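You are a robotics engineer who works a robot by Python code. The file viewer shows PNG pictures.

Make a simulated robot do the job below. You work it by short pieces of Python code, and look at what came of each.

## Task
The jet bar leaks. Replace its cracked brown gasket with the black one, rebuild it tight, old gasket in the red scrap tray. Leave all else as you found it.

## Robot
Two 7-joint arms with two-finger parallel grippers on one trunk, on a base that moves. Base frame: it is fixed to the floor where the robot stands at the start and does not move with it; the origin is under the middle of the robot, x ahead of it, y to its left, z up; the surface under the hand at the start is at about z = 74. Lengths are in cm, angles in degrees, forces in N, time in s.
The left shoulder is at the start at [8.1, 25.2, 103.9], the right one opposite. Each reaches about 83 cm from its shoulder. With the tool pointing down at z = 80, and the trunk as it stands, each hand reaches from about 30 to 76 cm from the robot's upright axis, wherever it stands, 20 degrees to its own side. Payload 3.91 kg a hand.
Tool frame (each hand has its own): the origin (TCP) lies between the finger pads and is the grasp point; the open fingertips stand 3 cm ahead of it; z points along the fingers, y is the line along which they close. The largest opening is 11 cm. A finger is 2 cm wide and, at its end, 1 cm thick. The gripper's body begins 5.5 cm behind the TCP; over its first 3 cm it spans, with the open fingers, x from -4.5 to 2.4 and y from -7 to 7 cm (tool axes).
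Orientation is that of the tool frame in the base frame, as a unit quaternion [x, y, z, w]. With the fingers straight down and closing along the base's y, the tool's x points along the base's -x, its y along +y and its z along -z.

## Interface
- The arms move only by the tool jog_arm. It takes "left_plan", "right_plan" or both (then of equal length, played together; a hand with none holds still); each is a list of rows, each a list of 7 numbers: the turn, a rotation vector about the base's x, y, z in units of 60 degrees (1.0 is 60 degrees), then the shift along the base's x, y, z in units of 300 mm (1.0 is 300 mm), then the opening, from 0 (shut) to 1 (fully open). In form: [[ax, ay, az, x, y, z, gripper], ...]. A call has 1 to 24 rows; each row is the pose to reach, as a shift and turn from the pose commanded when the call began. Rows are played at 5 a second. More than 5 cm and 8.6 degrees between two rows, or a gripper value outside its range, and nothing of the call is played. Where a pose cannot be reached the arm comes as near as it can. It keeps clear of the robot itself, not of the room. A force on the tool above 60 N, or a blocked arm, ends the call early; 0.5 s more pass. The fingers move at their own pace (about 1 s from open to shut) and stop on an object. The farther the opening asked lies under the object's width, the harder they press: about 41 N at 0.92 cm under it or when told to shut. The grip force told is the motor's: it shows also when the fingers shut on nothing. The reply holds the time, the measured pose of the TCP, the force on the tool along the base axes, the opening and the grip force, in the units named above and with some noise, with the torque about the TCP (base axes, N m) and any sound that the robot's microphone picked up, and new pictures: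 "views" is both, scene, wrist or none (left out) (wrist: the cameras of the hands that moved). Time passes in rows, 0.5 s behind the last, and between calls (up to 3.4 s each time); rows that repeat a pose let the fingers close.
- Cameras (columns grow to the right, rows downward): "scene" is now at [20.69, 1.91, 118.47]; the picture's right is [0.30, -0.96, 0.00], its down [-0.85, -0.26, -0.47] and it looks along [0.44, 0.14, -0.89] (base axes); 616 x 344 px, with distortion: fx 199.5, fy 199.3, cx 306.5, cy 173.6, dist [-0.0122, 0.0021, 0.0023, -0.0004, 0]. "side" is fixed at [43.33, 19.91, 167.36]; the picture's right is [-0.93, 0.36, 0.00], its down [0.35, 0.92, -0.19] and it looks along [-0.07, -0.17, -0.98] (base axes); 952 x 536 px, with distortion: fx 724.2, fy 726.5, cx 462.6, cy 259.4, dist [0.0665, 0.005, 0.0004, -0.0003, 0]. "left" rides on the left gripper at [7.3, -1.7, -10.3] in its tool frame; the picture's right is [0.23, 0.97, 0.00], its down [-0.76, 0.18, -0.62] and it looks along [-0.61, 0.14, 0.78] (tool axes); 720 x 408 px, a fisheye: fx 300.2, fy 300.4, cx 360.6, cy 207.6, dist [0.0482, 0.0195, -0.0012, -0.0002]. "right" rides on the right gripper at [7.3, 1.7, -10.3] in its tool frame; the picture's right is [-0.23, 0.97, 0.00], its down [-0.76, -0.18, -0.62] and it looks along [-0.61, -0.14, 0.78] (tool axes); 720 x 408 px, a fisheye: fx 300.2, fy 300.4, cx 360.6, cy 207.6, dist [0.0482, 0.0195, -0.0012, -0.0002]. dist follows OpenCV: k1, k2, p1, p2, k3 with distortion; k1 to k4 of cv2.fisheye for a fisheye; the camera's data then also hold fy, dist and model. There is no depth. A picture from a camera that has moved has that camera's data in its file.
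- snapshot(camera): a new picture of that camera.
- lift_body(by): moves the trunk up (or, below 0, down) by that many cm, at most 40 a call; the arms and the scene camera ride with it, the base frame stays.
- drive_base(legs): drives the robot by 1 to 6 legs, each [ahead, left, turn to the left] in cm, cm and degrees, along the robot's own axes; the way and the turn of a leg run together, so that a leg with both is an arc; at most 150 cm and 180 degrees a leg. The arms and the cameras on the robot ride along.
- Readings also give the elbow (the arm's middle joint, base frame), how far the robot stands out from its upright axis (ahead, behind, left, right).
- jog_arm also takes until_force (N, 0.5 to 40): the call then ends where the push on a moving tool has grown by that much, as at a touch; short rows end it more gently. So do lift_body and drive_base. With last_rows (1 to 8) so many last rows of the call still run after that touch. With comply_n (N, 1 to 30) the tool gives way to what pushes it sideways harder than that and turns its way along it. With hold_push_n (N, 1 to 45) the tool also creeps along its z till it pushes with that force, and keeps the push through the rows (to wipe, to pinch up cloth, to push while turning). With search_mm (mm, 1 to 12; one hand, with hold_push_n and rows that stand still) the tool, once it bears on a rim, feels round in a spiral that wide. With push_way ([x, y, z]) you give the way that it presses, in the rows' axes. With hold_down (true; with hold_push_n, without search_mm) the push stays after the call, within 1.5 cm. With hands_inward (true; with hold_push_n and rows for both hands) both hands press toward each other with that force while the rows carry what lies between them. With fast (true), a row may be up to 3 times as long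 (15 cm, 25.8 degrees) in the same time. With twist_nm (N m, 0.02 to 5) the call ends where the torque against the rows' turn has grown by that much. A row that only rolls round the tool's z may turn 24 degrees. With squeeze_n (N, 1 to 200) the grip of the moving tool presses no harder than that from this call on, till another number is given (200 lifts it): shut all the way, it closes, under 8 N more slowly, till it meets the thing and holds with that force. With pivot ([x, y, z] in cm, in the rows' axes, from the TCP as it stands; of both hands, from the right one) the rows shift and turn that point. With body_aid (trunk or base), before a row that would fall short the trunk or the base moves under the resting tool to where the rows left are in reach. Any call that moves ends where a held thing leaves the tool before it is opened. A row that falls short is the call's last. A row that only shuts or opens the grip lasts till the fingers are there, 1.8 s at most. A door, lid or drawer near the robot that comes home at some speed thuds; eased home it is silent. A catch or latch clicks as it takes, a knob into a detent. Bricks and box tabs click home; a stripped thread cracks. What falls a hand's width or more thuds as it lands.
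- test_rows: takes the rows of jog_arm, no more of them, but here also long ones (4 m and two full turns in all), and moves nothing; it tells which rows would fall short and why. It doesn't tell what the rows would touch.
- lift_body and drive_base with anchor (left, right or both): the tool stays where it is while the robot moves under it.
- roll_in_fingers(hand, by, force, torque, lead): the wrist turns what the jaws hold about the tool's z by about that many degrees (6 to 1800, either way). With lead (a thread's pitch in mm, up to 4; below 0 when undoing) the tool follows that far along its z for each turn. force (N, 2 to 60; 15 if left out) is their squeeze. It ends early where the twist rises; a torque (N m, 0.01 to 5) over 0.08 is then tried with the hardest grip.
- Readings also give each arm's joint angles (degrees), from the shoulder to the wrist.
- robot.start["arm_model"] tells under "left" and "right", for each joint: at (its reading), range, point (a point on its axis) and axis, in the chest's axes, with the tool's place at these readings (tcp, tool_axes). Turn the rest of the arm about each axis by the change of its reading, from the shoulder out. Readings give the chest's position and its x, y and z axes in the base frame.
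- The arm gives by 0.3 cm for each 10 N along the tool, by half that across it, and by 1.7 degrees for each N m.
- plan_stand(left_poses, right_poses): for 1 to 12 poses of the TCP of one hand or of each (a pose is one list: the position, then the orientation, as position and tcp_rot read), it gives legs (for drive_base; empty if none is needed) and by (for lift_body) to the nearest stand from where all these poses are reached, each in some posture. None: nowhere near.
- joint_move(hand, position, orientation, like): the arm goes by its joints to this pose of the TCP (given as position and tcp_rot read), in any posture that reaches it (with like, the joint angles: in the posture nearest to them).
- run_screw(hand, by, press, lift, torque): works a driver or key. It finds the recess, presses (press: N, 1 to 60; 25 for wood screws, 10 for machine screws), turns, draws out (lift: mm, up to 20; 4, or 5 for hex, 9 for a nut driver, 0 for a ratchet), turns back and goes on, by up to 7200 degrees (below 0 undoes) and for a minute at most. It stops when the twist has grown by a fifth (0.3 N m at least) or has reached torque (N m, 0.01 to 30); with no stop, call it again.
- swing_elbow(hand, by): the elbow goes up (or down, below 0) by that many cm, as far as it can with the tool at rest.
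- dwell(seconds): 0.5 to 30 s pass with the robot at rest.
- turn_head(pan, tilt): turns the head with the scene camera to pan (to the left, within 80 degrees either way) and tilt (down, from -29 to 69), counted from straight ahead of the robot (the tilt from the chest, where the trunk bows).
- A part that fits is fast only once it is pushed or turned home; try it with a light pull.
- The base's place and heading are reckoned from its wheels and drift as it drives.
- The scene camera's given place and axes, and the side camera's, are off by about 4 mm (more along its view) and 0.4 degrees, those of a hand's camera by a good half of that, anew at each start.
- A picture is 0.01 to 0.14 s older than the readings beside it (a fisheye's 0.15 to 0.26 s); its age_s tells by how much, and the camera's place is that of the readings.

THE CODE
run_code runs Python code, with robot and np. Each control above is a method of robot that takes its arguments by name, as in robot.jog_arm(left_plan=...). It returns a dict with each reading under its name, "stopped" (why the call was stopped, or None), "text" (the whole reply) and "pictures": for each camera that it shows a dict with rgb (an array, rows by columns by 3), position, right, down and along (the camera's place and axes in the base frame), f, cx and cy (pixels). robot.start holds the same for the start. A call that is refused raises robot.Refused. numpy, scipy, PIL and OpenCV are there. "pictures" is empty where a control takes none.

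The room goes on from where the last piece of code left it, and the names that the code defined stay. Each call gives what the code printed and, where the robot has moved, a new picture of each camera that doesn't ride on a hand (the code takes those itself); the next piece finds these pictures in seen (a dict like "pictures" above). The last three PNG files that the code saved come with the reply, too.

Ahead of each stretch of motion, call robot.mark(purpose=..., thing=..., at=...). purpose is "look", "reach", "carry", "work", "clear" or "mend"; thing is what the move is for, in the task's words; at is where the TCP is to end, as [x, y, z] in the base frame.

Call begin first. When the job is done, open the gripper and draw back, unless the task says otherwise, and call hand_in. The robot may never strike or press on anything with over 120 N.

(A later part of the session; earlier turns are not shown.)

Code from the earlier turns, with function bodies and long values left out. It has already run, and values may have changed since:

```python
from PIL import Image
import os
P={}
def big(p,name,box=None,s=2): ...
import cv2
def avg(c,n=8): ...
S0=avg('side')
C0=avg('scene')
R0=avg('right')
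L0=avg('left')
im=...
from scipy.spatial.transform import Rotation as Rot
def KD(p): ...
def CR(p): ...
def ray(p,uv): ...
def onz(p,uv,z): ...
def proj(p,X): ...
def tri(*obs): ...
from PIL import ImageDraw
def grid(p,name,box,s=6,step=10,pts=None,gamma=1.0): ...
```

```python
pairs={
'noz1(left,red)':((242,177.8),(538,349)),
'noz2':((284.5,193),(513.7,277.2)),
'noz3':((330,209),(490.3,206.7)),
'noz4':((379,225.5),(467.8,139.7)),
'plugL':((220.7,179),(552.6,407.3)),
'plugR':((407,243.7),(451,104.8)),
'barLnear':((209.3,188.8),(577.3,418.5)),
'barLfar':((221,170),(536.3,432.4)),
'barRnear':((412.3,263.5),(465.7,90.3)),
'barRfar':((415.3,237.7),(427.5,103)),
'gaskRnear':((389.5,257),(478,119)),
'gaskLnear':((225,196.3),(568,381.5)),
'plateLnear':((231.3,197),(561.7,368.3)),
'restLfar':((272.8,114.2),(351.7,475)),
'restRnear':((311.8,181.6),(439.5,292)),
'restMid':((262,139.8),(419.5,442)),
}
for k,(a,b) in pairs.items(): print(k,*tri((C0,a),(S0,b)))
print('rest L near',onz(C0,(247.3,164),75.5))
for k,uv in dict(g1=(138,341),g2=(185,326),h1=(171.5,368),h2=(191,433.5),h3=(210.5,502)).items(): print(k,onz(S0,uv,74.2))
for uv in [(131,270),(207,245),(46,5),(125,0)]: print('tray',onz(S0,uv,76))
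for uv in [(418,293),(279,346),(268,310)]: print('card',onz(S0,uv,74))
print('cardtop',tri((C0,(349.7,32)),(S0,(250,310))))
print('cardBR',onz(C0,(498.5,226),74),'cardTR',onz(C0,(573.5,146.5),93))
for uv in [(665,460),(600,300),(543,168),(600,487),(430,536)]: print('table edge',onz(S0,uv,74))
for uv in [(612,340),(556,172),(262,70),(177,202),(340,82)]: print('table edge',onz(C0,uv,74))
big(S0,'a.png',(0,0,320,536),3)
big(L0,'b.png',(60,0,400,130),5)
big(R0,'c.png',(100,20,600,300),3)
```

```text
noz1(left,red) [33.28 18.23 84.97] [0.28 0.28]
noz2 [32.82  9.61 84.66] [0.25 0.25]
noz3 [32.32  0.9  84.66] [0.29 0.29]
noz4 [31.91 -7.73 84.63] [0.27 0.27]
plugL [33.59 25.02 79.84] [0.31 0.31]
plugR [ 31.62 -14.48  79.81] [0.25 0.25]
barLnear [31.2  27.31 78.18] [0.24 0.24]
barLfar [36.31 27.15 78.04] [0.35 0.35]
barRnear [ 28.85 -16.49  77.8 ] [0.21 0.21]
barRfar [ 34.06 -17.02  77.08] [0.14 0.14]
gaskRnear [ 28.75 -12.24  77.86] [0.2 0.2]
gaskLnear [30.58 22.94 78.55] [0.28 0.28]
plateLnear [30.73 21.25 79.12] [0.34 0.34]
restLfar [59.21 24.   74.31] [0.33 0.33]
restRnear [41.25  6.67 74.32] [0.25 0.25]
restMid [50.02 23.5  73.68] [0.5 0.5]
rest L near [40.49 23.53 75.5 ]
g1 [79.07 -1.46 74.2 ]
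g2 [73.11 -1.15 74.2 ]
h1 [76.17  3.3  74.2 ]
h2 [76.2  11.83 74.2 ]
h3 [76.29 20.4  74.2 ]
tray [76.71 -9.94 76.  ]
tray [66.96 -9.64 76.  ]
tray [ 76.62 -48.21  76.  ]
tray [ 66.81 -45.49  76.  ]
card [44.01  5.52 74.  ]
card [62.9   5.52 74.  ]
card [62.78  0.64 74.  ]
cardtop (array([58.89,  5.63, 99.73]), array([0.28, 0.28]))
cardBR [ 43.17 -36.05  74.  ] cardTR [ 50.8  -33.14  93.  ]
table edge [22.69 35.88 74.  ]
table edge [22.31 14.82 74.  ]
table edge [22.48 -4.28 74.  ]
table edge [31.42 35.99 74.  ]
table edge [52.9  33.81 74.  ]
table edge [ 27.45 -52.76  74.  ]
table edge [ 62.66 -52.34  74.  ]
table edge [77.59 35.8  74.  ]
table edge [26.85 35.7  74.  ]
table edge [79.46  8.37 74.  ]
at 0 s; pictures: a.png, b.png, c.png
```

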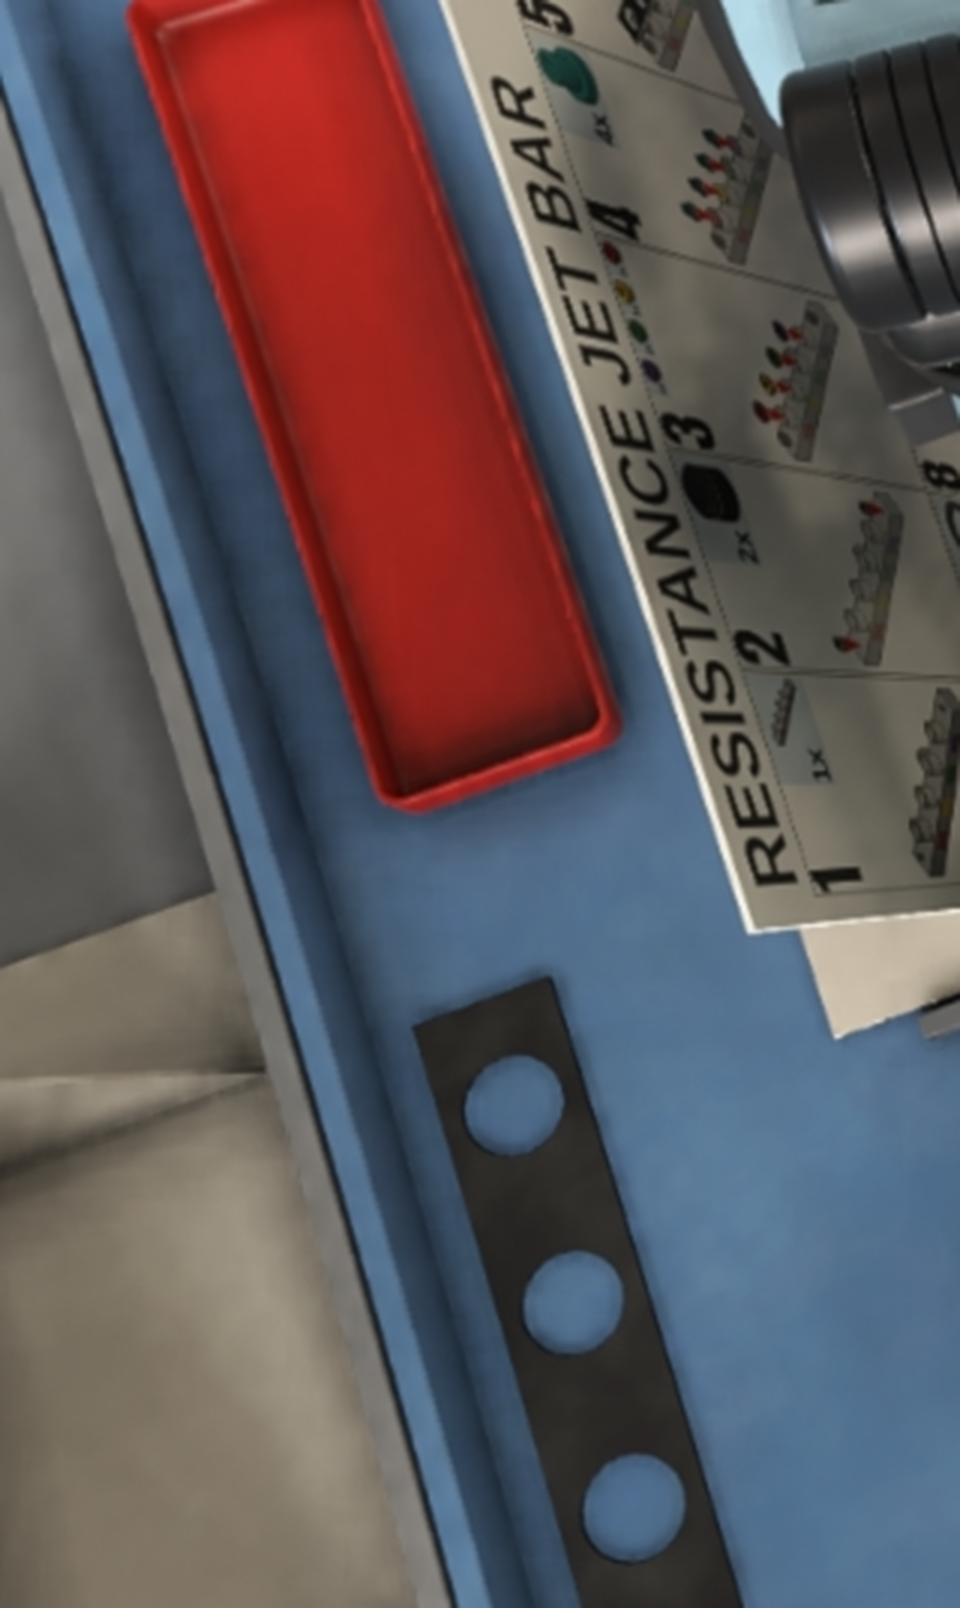

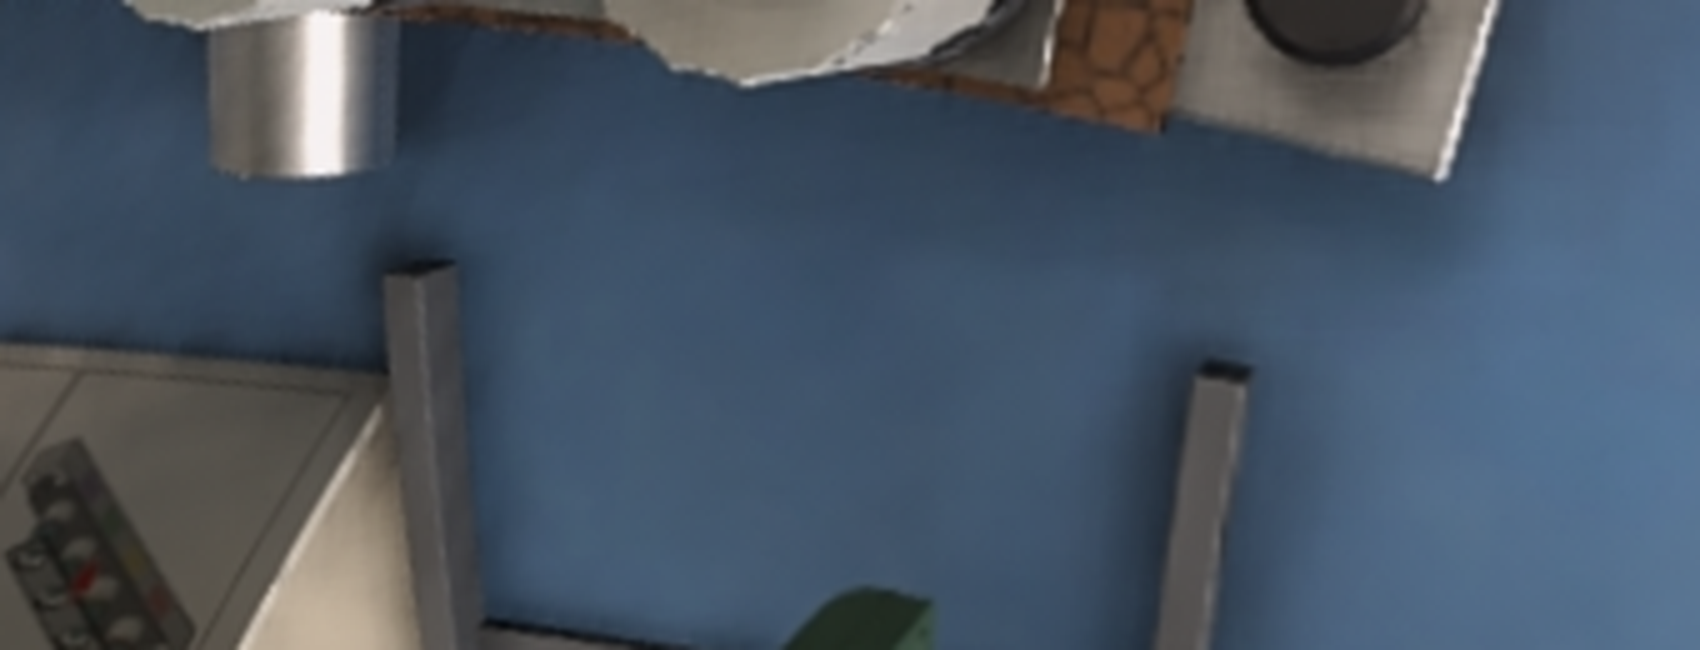

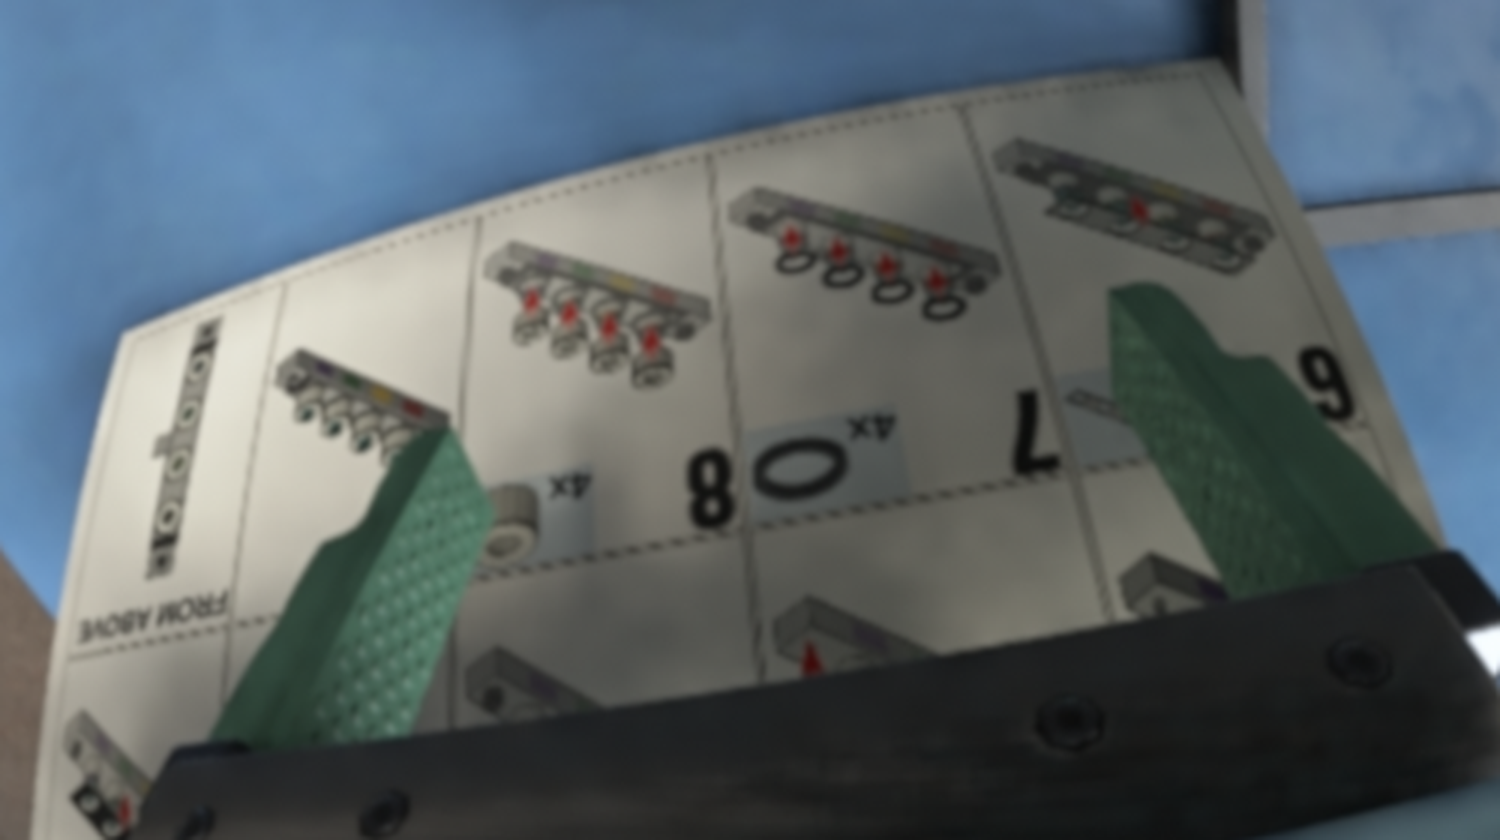

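```python
from scipy.optimize import least_squares
AM=robot.start['arm_model']
ST=dict(robot.start)
def fk(h,q,ch=None):
    m=AM[h]; R=np.eye(3);t=np.zeros(3);pts=[]
    for i in range(7):
        a=np.array(m['axis'][i]);a=a/np.linalg.norm(a);p=np.array(m['point'][i])
        pts.append(R@p+t)
        Ri=Rot.from_rotvec(a*np.radians(q[i]-m['at'][i])).as_matrix()
        t=R@(p-Ri@p)+t; R=R@Ri
    tcp=R@np.array(m['tcp'])+t; Rt=R@np.array(m['tool_axes']).T
    cp,ca=ch if ch is not None else (np.array(ST['chest position']),np.array(ST['chest axes']))
    return cp+ca.T@tcp, ca.T@Rt, np.array(pts)@ca+cp
for h in ['left','right']:
    a=fk(h,ST[h+'_joint angles']); print(a[0],ST[h+'_position']);print(a[1]);print(a[2])
RD=Rot.from_quat([0,1,0,0])
def down(yaw): return Rot.from_euler('z',yaw,degrees=True)*RD
def rows_to(h,poses):
    p0=np.array(ST[h+'_position']);r0=Rot.from_quat(ST[h+'_tcp_rot'])
    return [list(np.degrees((r*r0.inv()).as_rotvec())/60)+list((np.array(p)-p0)/30)+[0.6] for p,r in poses]
caps=np.array([[33.28,18.23],[32.82,9.61],[32.35,0.95],[31.9,-7.7]])
for i in range(4):
  for yaw in [-90,0,90]:
    r=robot.test_rows(left_plan=rows_to('left',[([*caps[i],93],down(yaw)),([*caps[i],83],down(yaw))]))
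    print(i,yaw,r['text'][:400])
```

```text
[40.91 28.75 92.95] [40.9, 28.79, 92.95]
[[-1. -0.  0.]
 [-0.  1.  0.]
 [-0.  0. -1.]]
[[  8.13  18.13 103.82]
 [  8.13  25.13 103.82]
 [ 11.23  33.22 108.77]
 [ 21.29  51.07 120.27]
 [ 29.22  44.82 118.4 ]
 [ 40.89  28.74 111.94]
 [ 40.9   28.74 106.45]]
[44.98 -9.28 93.89] [44.88, -9.24, 93.91]
[[-1.  0.  0.]
 [ 0.  1. -0.]
 [-0. -0. -1.]]
[[  8.13 -18.27 103.82]
 [  8.13 -25.27 103.82]
 [ 17.07 -29.41 102.28]
 [ 39.29 -36.65  99.85]
 [ 43.13 -28.09 104.02]
 [ 44.94  -9.26 112.89]
 [ 44.96  -9.26 107.39]]
0 -90 every row is in reach
0 0 every row is in reach
0 90 left hand would fall short: row 2 (row 2: joint 2, 4, 7 at its end (1 is at the shoulder); short by 4.0 cm and 0.0 degrees; another posture of the arm reaches the last pose; with body_aid the robot looks for a place from which the rows are in reach)
1 -90 left hand would fall short: row 1, 2 (row 1: joint 2 at its end (1 is at the shoulder); short by 0.6 cm and 3.0 degrees; another posture of the arm reaches the last pose; with body_aid the robot looks for a place from which the rows are in reach)
1 0 left hand would fall short: row 1, 2 (row 1: joint 2 at its end (1 is at the shoulder); short by 0.6 cm and 0.0 degrees; another posture of the arm reaches the last pose; with body_aid the robot looks for a place from which the rows are in reach)
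1 90 left hand would fall short: row 1, 2 (row 1: joint 2, 7 at its end (1 is at the shoulder); short by 2.2 cm and 9.0 degrees; another posture of the arm reaches the last pose; with body_aid the robot looks for a place from which the rows are in reach)
2 -90 left hand would fall short: row 1, 2 (row 1: joint 2 at its end (1 is at the shoulder); short by 9.6 cm and 30.0 degrees; another posture of the arm reaches the last pose; with body_aid the robot looks for a place from which the rows are in reach)
2 0 left hand would fall short: row 1, 2 (row 1: joint 2 at its end (1 is at the shoulder); short by 9.5 cm and 0.0 degrees; another posture of the arm reaches the last pose; with body_aid the robot looks for a place from which the rows are in reach)
2 90 left hand would fall short: row 1, 2 (row 1: joint 2 at its end (1 is at the shoulder); short by 9.6 cm and 29.0 degrees; another posture of the arm reaches the last pose; with body_aid the robot looks for a place from which the rows are in reach)
3 -90 left hand would fall short: row 1, 2 (row 1: joint 2 at its end (1 is at the shoulder); short by 18.3 cm and 44.0 degrees; another posture of the arm reaches the last pose; with body_aid the robot looks for a place from which the rows are in reach)
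3 0 left hand would fall short: row 1, 2 (row 1: joint 2 at its end (1 is at the shoulder); short by 18.3 cm and 0.0 degrees; another posture of the arm reaches the last pose; with body_aid the robot looks for a place from which the rows are in reach)
3 90 left hand would fall short: row 1, 2 (row 1: joint 2 at its end (1 is at the shoulder); short by 18.3 cm and 44.0 degrees; another posture of the arm reaches the last pose; with body_aid the robot looks for a place from which the rows are in reach)
at 0 s; pictures: scene, side
```

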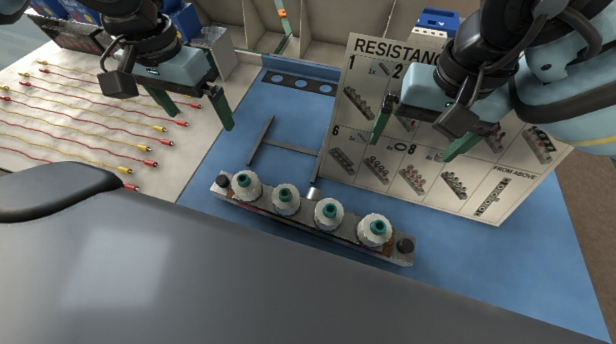

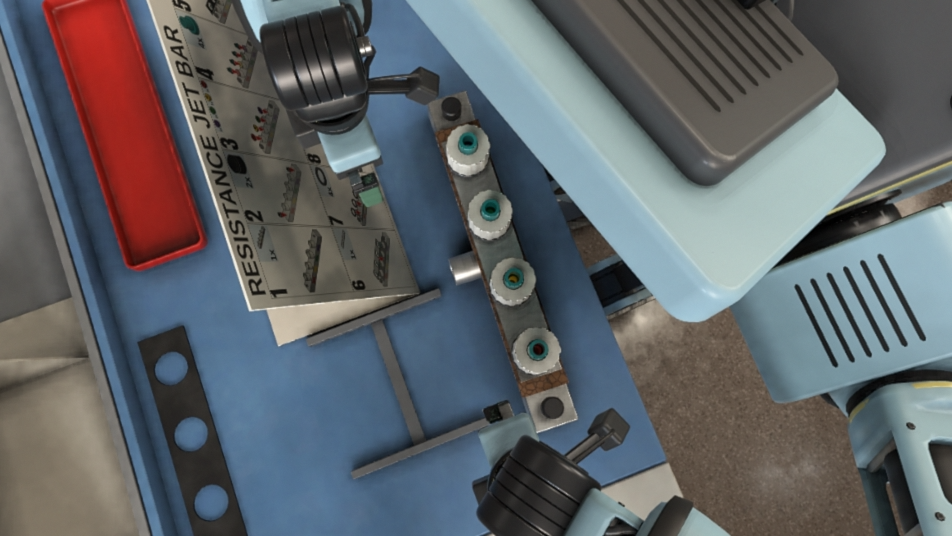

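```python
def chest(): return np.array(ST['chest position'],float),np.array(ST['chest axes'],float)
def ik(h,p,R,q0,ch=None,w=0.002,fix=None):
    lo,hi=np.array(AM[h]['range']).T
    Rm=R.as_matrix()
    def f(q):
        t,Rt,pts=fk(h,q,ch)
        e=np.r_[t-p,np.degrees(Rot.from_matrix(Rt@Rm.T).as_rotvec())*0.3,w*(q-q0)]
        if fix is not None: e=np.r_[e,0.3*(pts[3][2]-fix)]
        return e
    s=least_squares(f,np.clip(q0,lo+.01,hi-.01),bounds=(lo,hi),max_nfev=60)
    return s.x,np.linalg.norm(s.fun[:6])
def margin(h,q):
    lo,hi=np.array(AM[h]['range']).T
    return np.minimum(q-lo,hi-q)
rng=np.random.default_rng(0)
def sols(h,p,R,ch=None,n=25):
    lo,hi=np.array(AM[h]['range']).T; out=[]
    for i in range(n):
        q,e=ik(h,np.array(p,float),R,rng.uniform(lo,hi),ch,w=1e-4)
        if e<0.1: out.append(q)
    return out
import time;t0=time.time()
for back in [0,12,20]:
  cp,ca=chest(); ch=(cp-[back,0,0],ca)
  for i in [0,3]:
    S=sols('left',[*caps[i],83],down(0),ch)
    S.sort(key=lambda q:-margin('left',q)[:6].min())
    print('back',back,'cap',i)
    for q in S[:5]: print('   ',q.round(0),fk('left',q,ch)[2][3].round(0),margin('left',q)[:6].min().round(0))
print(time.time()-t0)
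```

```text
back 0 cap 0
    [ 168.   32. -142.  143.  -83.   47.  -89.] [ 31.  41. 123.] 1.0
    [ 101.   49.  -70.  143.   83. -103.   91.] [31. 48. 95.] 1.0
    [  95.   47.  -64.  143.   81. -107.   90.] [30. 48. 93.] 1.0
    [120.  51. -91. 143. -94.  90. -88.] [ 31.  49. 102.] 1.0
    [120.  51. -90. 143. -94.  90. -88.] [ 31.  49. 102.] 1.0
back 0 cap 3
    [119.  -1. -90. 113.  86. -91. 113.] [ 41.  22. 101.] 22.0
    [120.  -1. -91. 113.  87. -91. 113.] [ 41.  22. 102.] 22.0
    [122.  -1. -92. 113.  88. -89. 113.] [ 41.  22. 103.] 22.0
    [126.  -1. -95. 113. -90.  85. -67.] [ 41.  22. 105.] 22.0
    [127.  -1. -96. 113.  91. -83. 113.] [ 41.  21. 106.] 22.0
back 12 cap 0
    [ 121.   46.  -90.  119.  -93.   89. -107.] [ 22.  47. 103.] 25.0
    [127.  45. -97. 119.  90. -85.  73.] [ 22.  47. 105.] 25.0
    [121.  46. -90. 119.  87. -89.  73.] [ 22.  47. 103.] 25.0
    [ 116.   45.  -84.  119.  -95.   93. -107.] [ 21.  47. 101.] 22.0
    [ 101.   43.  -67.  119.   79. -104.   71.] [21. 46. 95.] 11.0
back 12 cap 3
    [120.   2. -90.  93.  87. -90.  91.] [ 29.  23. 102.] 25.0
    [121.   2. -91.  93.  88. -89.  91.] [ 29.  23. 103.] 25.0
    [126.   1. -96.  93. -88.  84. -89.] [ 29.  23. 105.] 24.0
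    [ 136.   -0. -106.   93.  -78.   74.  -90.] [ 29.  22. 110.] 23.0
    [ 138.   -1. -109.   93.  -75.   71.  -91.] [ 28.  22. 111.] 22.0
back 20 cap 0
    [ 123.   39.  -92.  100.  -91.   88. -119.] [ 16.  44. 103.] 27.0
    [120.  39. -88. 100.  87. -90.  61.] [ 16.  44. 102.] 25.0
    [119.  39. -87. 100.  86. -91.  61.] [ 16.  44. 102.] 24.0
    [ 155.   26. -137.  100.  -64.   57. -126.] [ 16.  38. 118.] 10.0
    [  97.   33.  -57.  100.   70. -110.   57.] [15. 41. 92.] 5.0
back 20 cap 3
    [ 123.   -2.  -92.   74.  -91.   88. -105.] [ 21.  21. 103.] 21.0
    [ 119.   -2.  -87.   74.  -95.   92. -105.] [ 21.  21. 101.] 21.0
    [ 118.   -2.  -86.   74.  -97.   93. -105.] [ 21.  21. 101.] 21.0
    [ 131.   -3. -104.   74.  102.  -78.   75.] [ 21.  21. 108.] 20.0
    [ 111.   -3.  -76.   74. -106.  100. -106.] [21. 21. 97.] 15.0
7.845575332641602
at 0 s; pictures: none, as the robot has not moved
```

```python
def q_(r): return list(r.as_quat())
for nm,h,p,yaw in [('newg','left',[76.2,16.1,77],-90),('tray','right',[72,-28,78],90),('trayL','left',[72,-28,78],-90),('newgR','right',[76.2,16.1,77],90)]:
    r=robot.plan_stand(**{h+'_poses':[p+q_(down(yaw))]}); print(nm,r['text'])
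    r=robot.test_rows(**{h+'_plan':rows_to(h,[([p[0],p[1],105],down(yaw)),(p,down(yaw))])}); print('   ',r['text'])
for z in [0,10,20,30]: print(z,onz(S0,(600,290),z),onz(S0,(640,290),z))
big(S0,'a.png',(520,130,952,536),3)
```

```text
newg legs: [[15.0, 0.0, 0.0], [0.0, 0.0, -15.0]]
by: 0.0
    left hand would fall short: row 1, 2 (row 1: joint 2 at its end (1 is at the shoulder); short by 18.3 cm and 42.0 degrees; no clear posture reaches the last pose from here; it does with the base 10.0 cm ahead and 0.0 to the left; with body_aid the robot looks for a place from which the rows are in reach)
tray legs: [[15.0, 0.0, 0.0]]
by: 0.0
    right hand would fall short: row 1, 2 (row 1: joint 7 at its end (1 is at the shoulder); short by 17.6 cm and 46.0 degrees; another posture of the arm reaches the last pose; with body_aid the robot looks for a place from which the rows are in reach)
trayL legs: [[7.5, -22.5, 0.0], [0.0, 0.0, -30.0]]
by: 0.0
    left hand would fall short: row 1, 2 (row 1: joint 2 at its end (1 is at the shoulder); short by 47.8 cm and 65.0 degrees; no clear posture reaches the last pose from here; it does with the base 31.8 cm ahead and -31.8 to the left; with body_aid the robot looks for a place from which the rows are in reach)
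newgR legs: [[0.0, 7.5, 0.0], [0.0, 0.0, 60.0]]
by: -10.0
    right hand would fall short: row 1, 2 (row 1: joint 7 at its end (1 is at the shoulder); short by 21.0 cm and 45.0 degrees; no clear posture reaches the last pose from here; it does with the base 14.1 cm ahead and 14.1 to the left and the trunk moved by -15.0; with body_aid the robot looks for a place from which the rows are in reach)
0 [4.74 8.64 0.  ] [-3.9  11.95  0.  ]
10 [ 7.05  9.32 10.  ] [-1.08 12.42 10.  ]
20 [ 9.35  9.99 20.  ] [ 1.75 12.9  20.  ]
30 [11.66 10.66 30.  ] [ 4.57 13.38 30.  ]
at 0 s; pictures: scene, side, a.png
```

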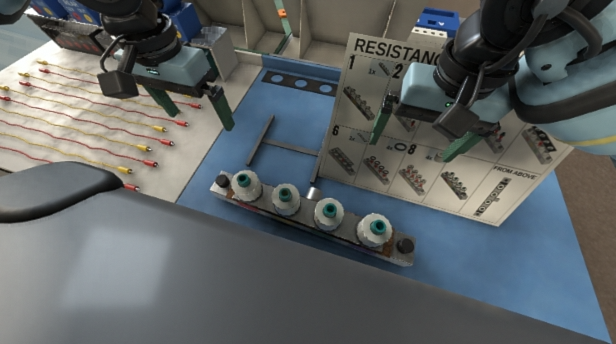

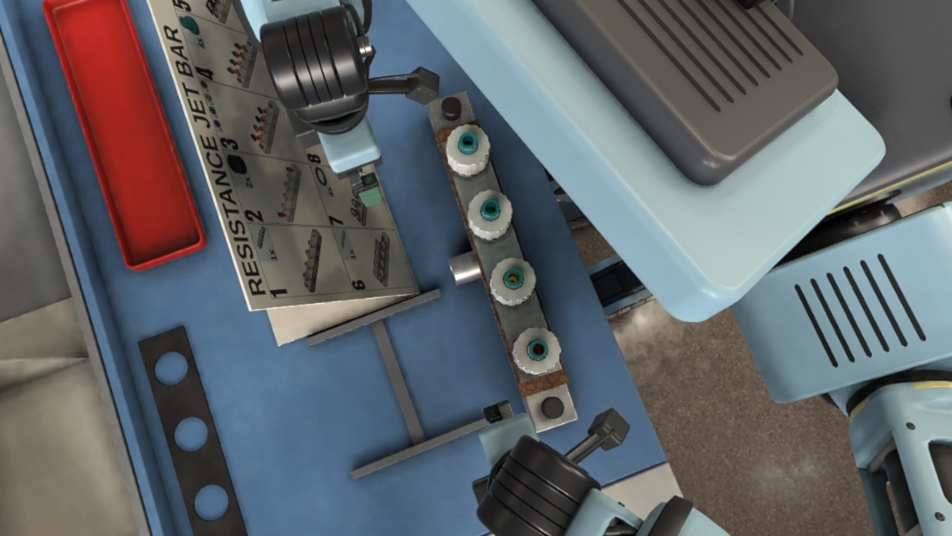

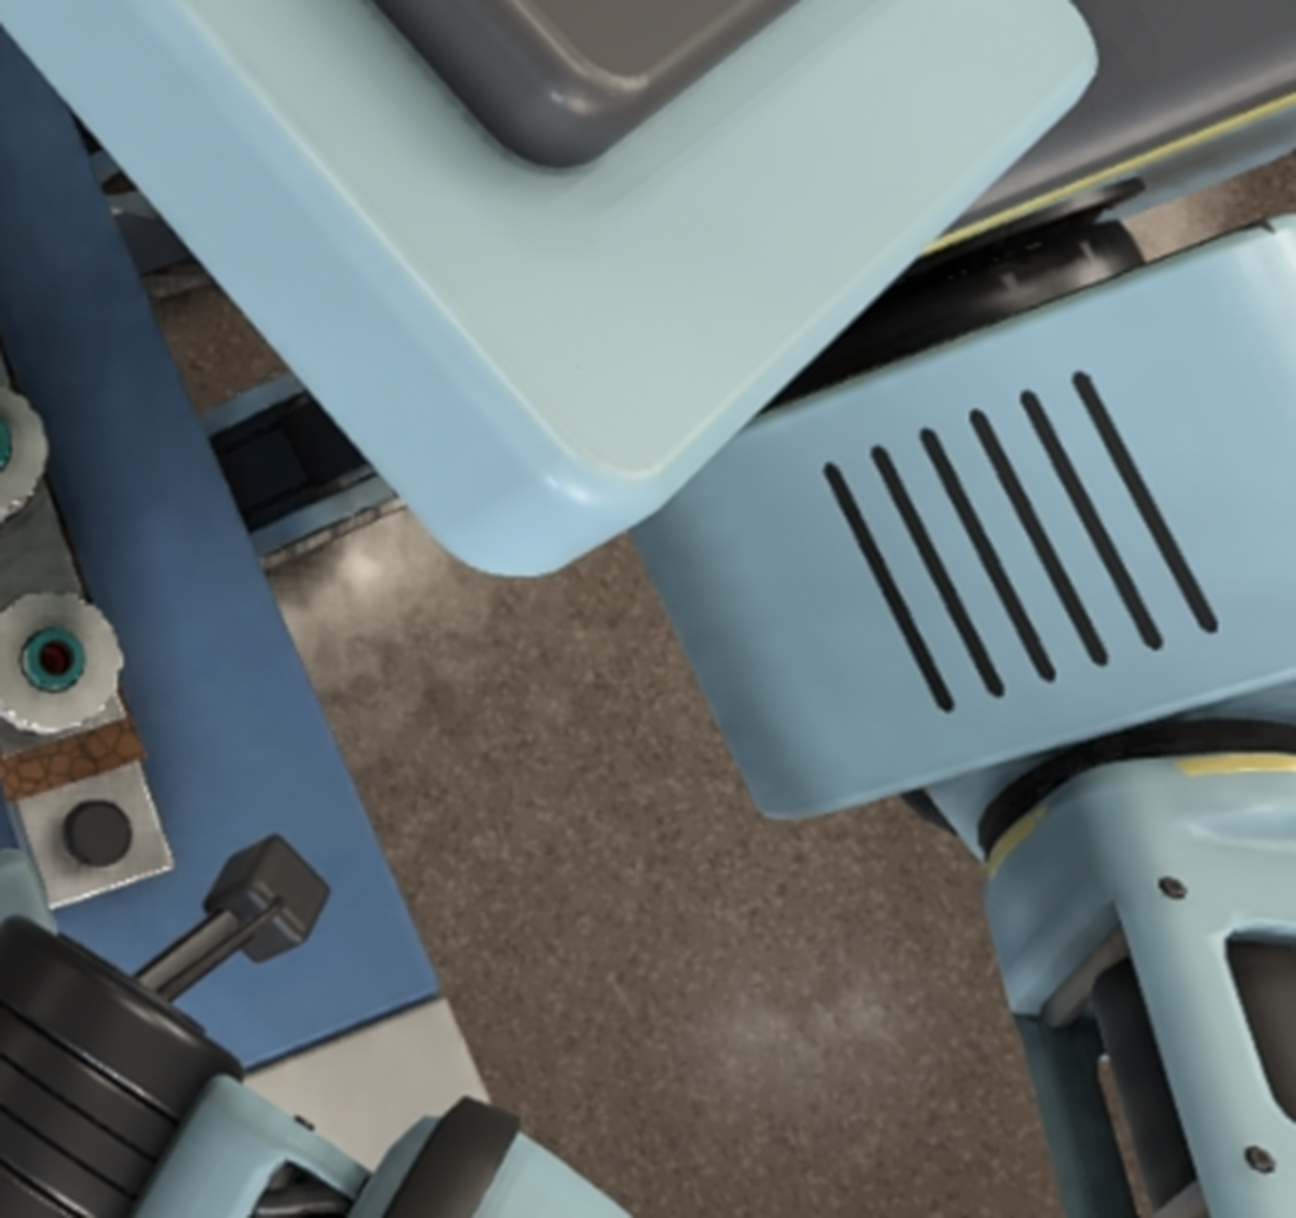

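```python
def probe(el,d):
    u=np.array([np.cos(np.radians(el)),0,np.sin(np.radians(el))])
    p=np.array([8.1,-25.2,103.9])+d*u
    R=Rot.from_euler('y',-(90+el),degrees=True)*RD
    return robot.test_rows(right_plan=rows_to('right',[(p,R)]))['text']
for el in [30,60]:
    for d in [84,86,88,90,93,96,99,102]:
        t=probe(el,d); print(el,d,t[t.find('degrees;'):][:130])
```

```text
30 84 degrees; the last pose is in reach with the trunk moved by 5.0 cm; with body_aid the robot looks for a place from which the rows a
30 86 degrees; the last pose is in reach with the trunk moved by 10.0 cm; with body_aid the robot looks for a place from which the rows 
30 88 degrees; no clear posture reaches the last pose from here; it does with the base 10.0 cm ahead and 0.0 to the left and the trunk m
30 90 degrees; no clear posture reaches the last pose from here; it does with the base 10.0 cm ahead and 0.0 to the left and the trunk m
30 93 degrees; no clear posture reaches the last pose from here; it does with the base 20.0 cm ahead and 0.0 to the left; with body_aid 
30 96 degrees; no clear posture reaches the last pose from here; it does with the base 20.0 cm ahead and 0.0 to the left and the trunk m
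30 99 degrees; no clear posture reaches the last pose from here; it does with the base 20.0 cm ahead and 0.0 to the left and the trunk m
30 102 degrees; no clear posture reaches the last pose from here; it does with the base 30.0 cm ahead and 0.0 to the left; with body_aid 
60 84 degrees; the last pose is in reach with the trunk moved by 10.0 cm; with body_aid the robot looks for a place from which the rows 
60 86 degrees; the last pose is in reach with the trunk moved by 15.0 cm; with body_aid the robot looks for a place from which the rows 
60 88 degrees; the last pose is in reach with the trunk moved by 15.0 cm; with body_aid the robot looks for a place from which the rows 
60 90 degrees; the last pose is in reach with the trunk moved by 20.0 cm; with body_aid the robot looks for a place from which the rows 
60 93 degrees; the last pose is in reach with the trunk moved by 15.0 cm; with body_aid the robot looks for a place from which the rows 
60 96 degrees; the last pose is in reach with the trunk moved by 20.0 cm; with body_aid the robot looks for a place from which the rows 
60 99 degrees; no clear posture reaches the last pose from here; it does with the base 20.0 cm ahead and 0.0 to the left and the trunk m
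60 102 degrees; no clear posture reaches the last pose from here; it does with the base 30.0 cm ahead and 0.0 to the left and the trunk m
at 0 s; pictures: scene, side
```

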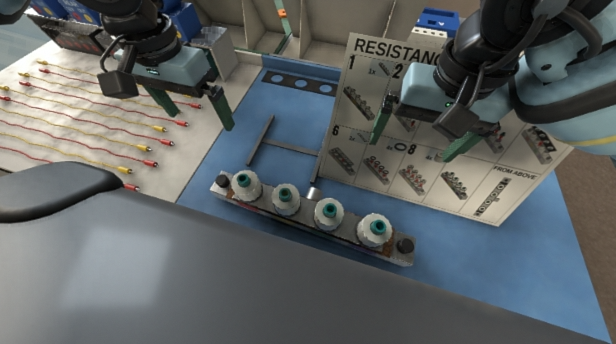

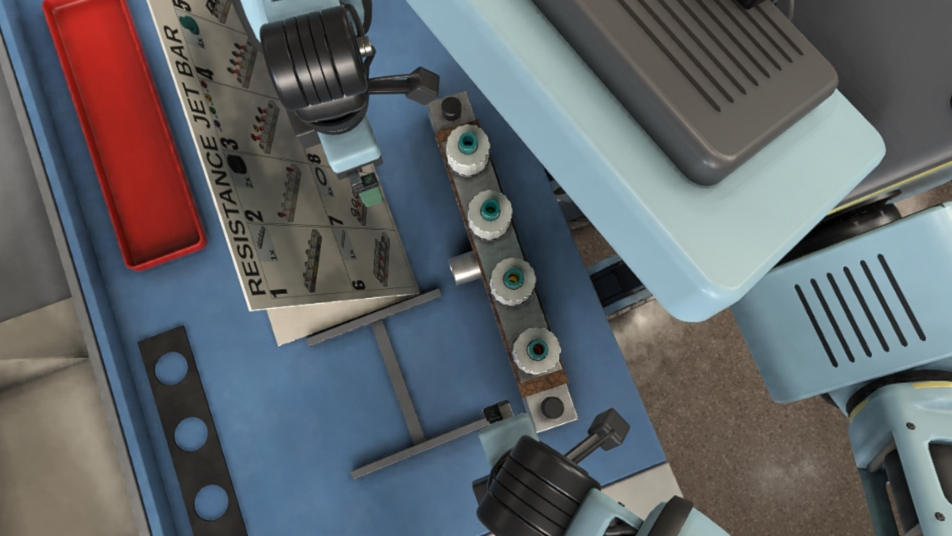

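```python
def upd(r,show=True):
    for k,v in r.items():
        if k not in('pictures','text'): ST[k]=v
    if show: print(r['text'])
    return r
robot.mark(purpose='reach',thing='jet bar',at=[28.9,28.8,93])
r=upd(robot.drive_base(legs=[[-12,0,0]]))
L1=avg('left',4);R1=avg('right',4);C1=avg('scene',4);S1=avg('side',4)
big(L1,'a.png');big(R1,'b.png');big(C1,'c.png',(150,30,480,260),4)
```

```text
clock: 1.6
left_position: [28.82, 28.71, 93.09]
left_tcp_rot: [0.001, 1.0, 0.0, 0.0]
left_contact_force: [0.9, -0.2, 0.2]
left_torque: [0.03, 0.04, 0.0]
left_finger_gap: 11.01
left_grip_force: 0.0
left_joint angles: [1.5, 125.8, 36.9, 127.1, 114.0, -72.0, 54.1]
left_elbow: [9.02, 51.18, 120.35]
right_position: [32.67, -9.31, 94.04]
right_tcp_rot: [0.001, 1.0, -0.001, 0.001]
right_contact_force: [0.3, -0.9, 0.5]
right_torque: [0.01, 0.0, 0.01]
right_finger_gap: 11.01
right_grip_force: 0.0
right_joint angles: [113.8, 24.5, -62.3, 111.2, -90.2, 115.2, -95.5]
right_elbow: [27.01, -36.69, 99.91]
trunk travel left (down, up): [-30.0, 21.4]
robot x, y, heading: [-11.95, 0.21, -0.3]
stands out: [49.8, 31.6, 59.0, 43.7]
chest position: [-5.69, 0.02, 104.88]
chest axes: [[0.833, -0.0025, -0.5532], [0.003, 1.0, 0.0], [0.5532, -0.0017, 0.833]]
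head pan, tilt: [17.2, 62.3]
at 2 s; pictures: scene, side, a.png, b.png, c.png
```

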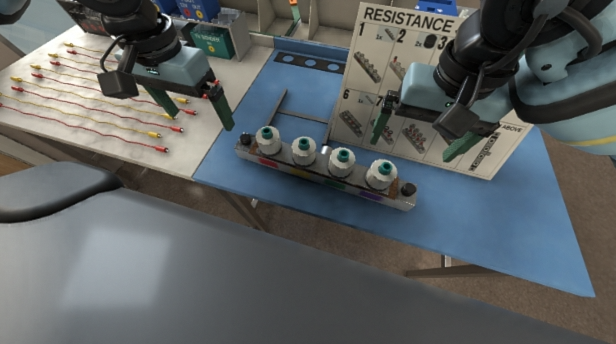

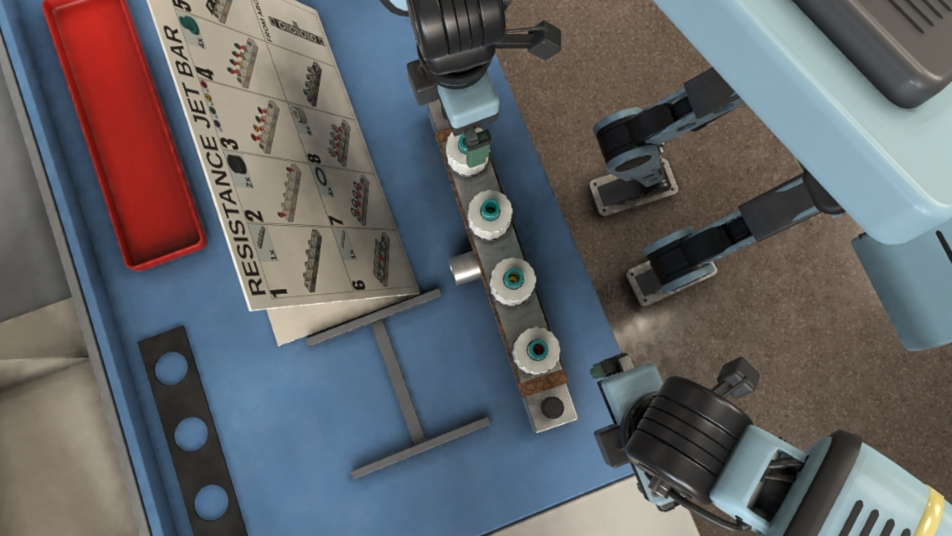

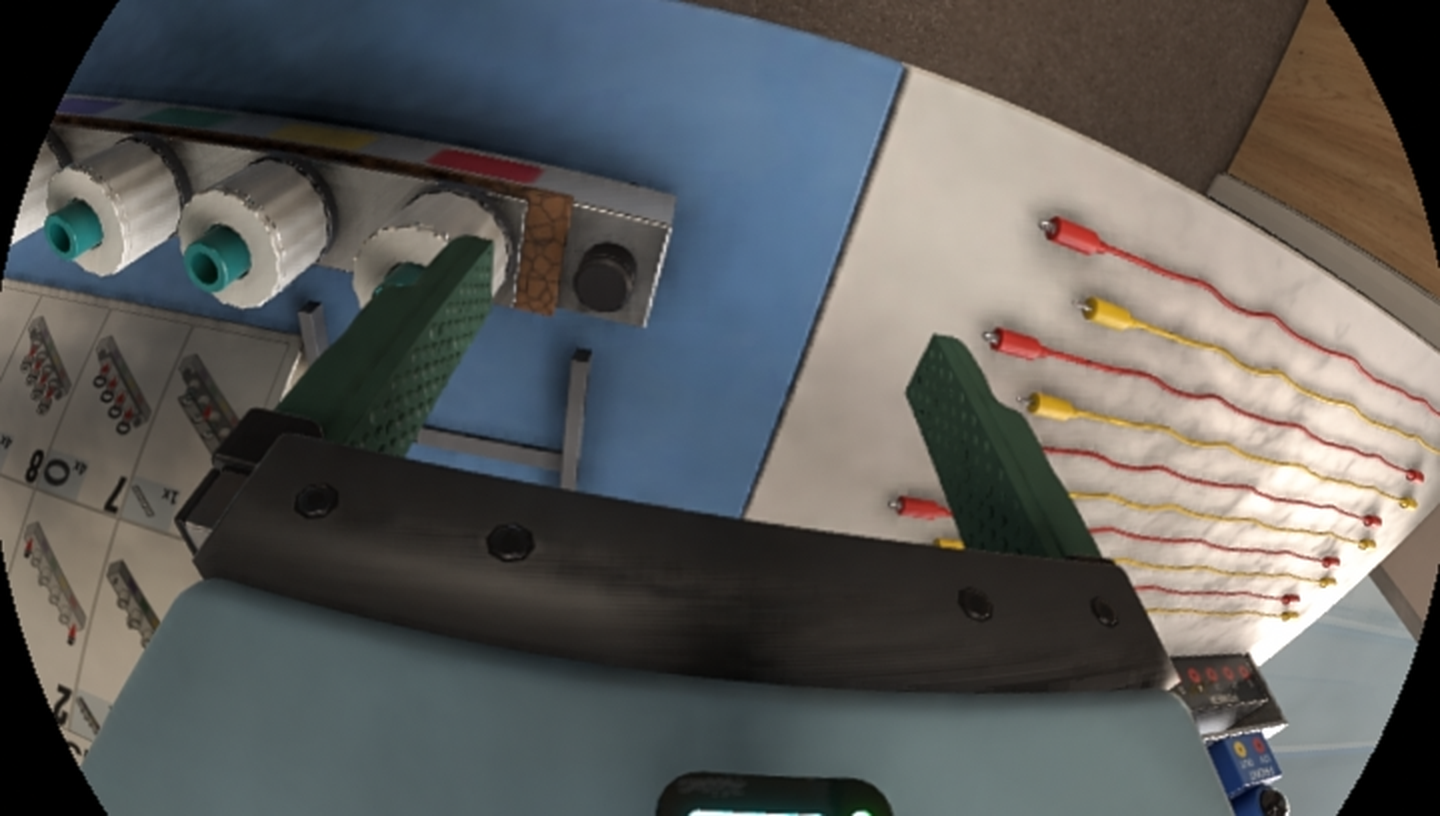

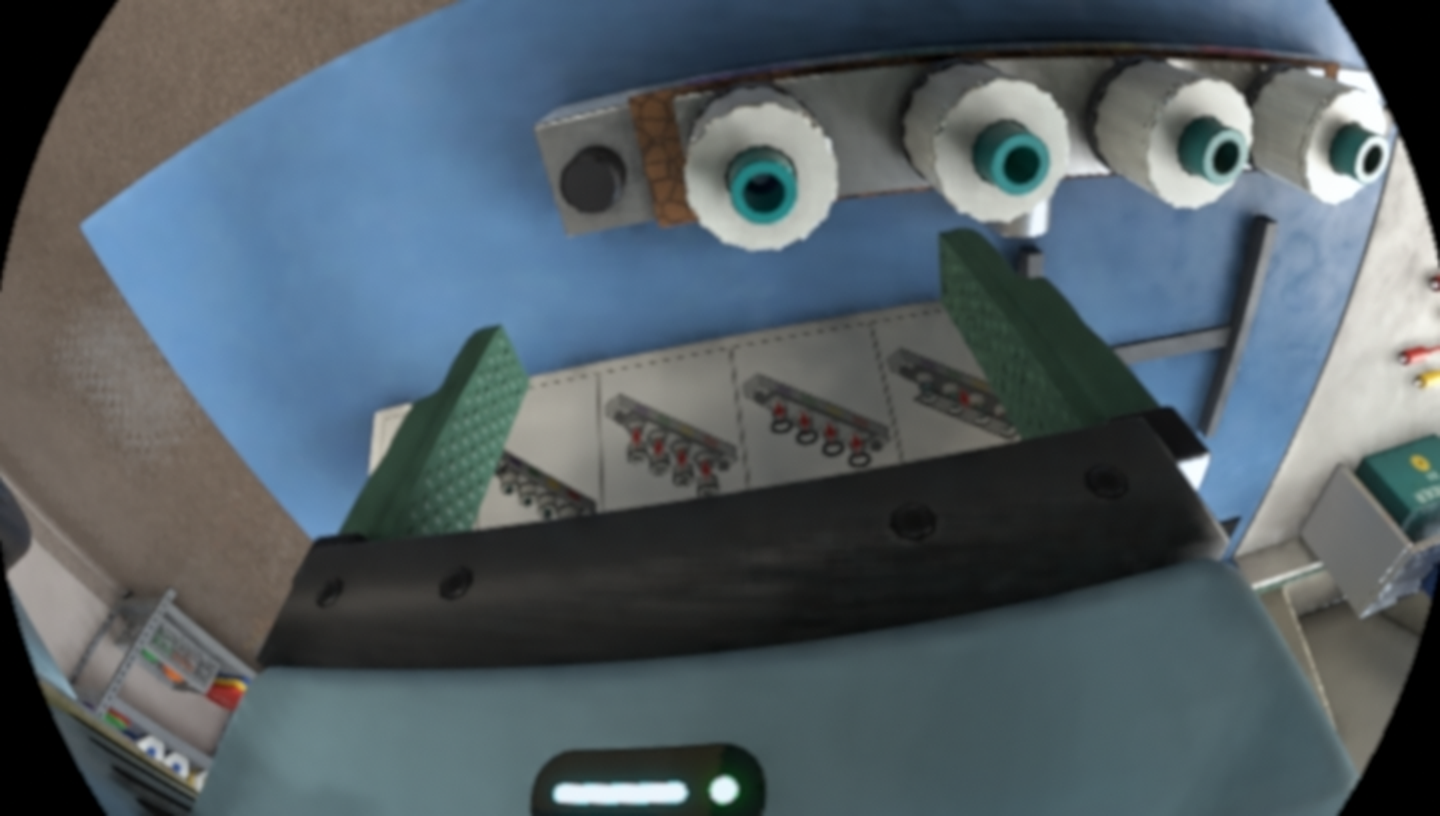

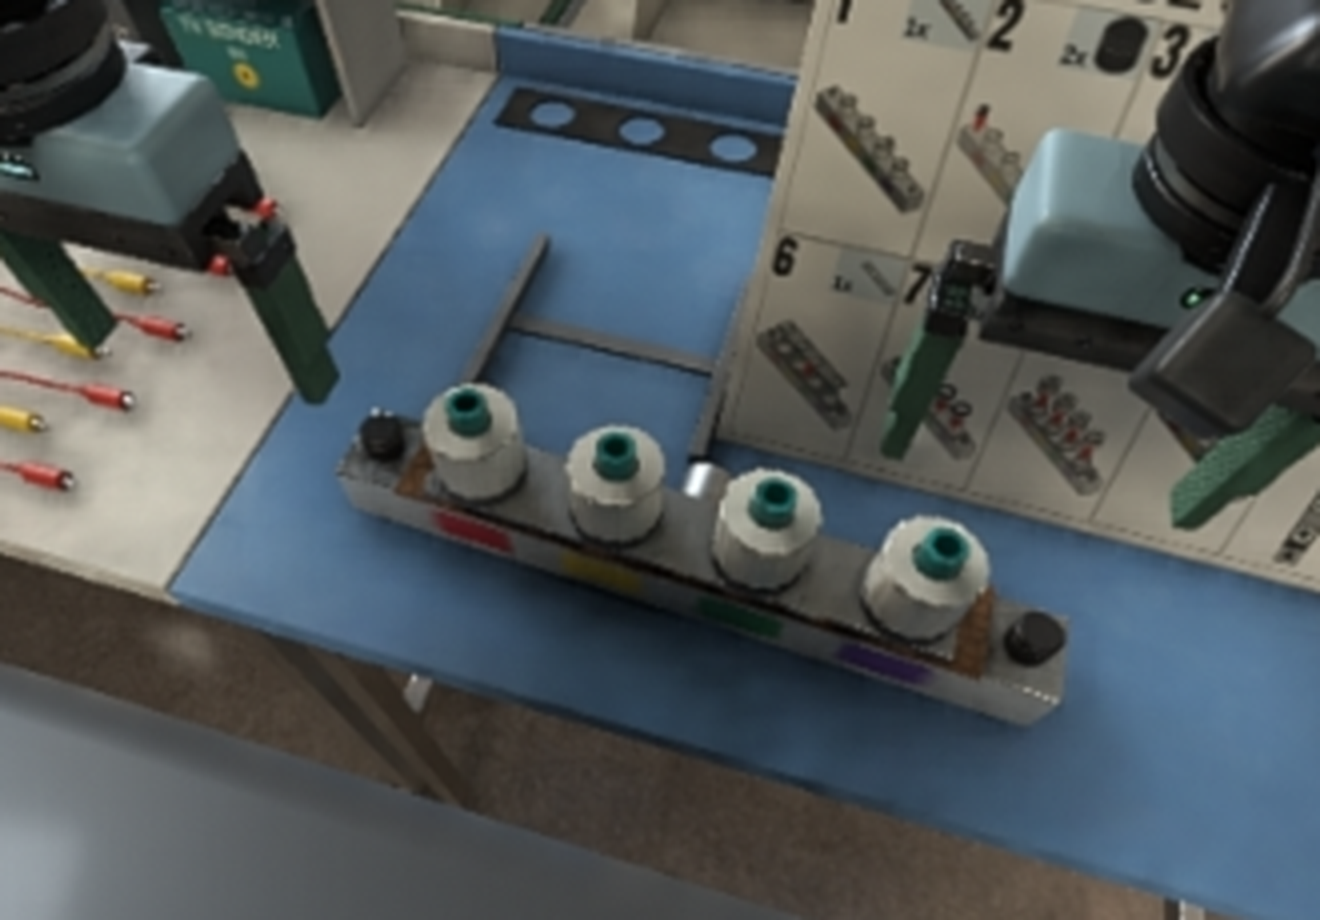

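```python
grid(L1,'a.png',(10,40,180,170),9,gamma=0.8)
grid(L1,'b.png',(170,60,350,200),9,gamma=0.8)
grid(R1,'c.png',(260,15,700,135),4,gamma=0.8)
```

```text
at 2 s; pictures: a.png, b.png, c.png
```

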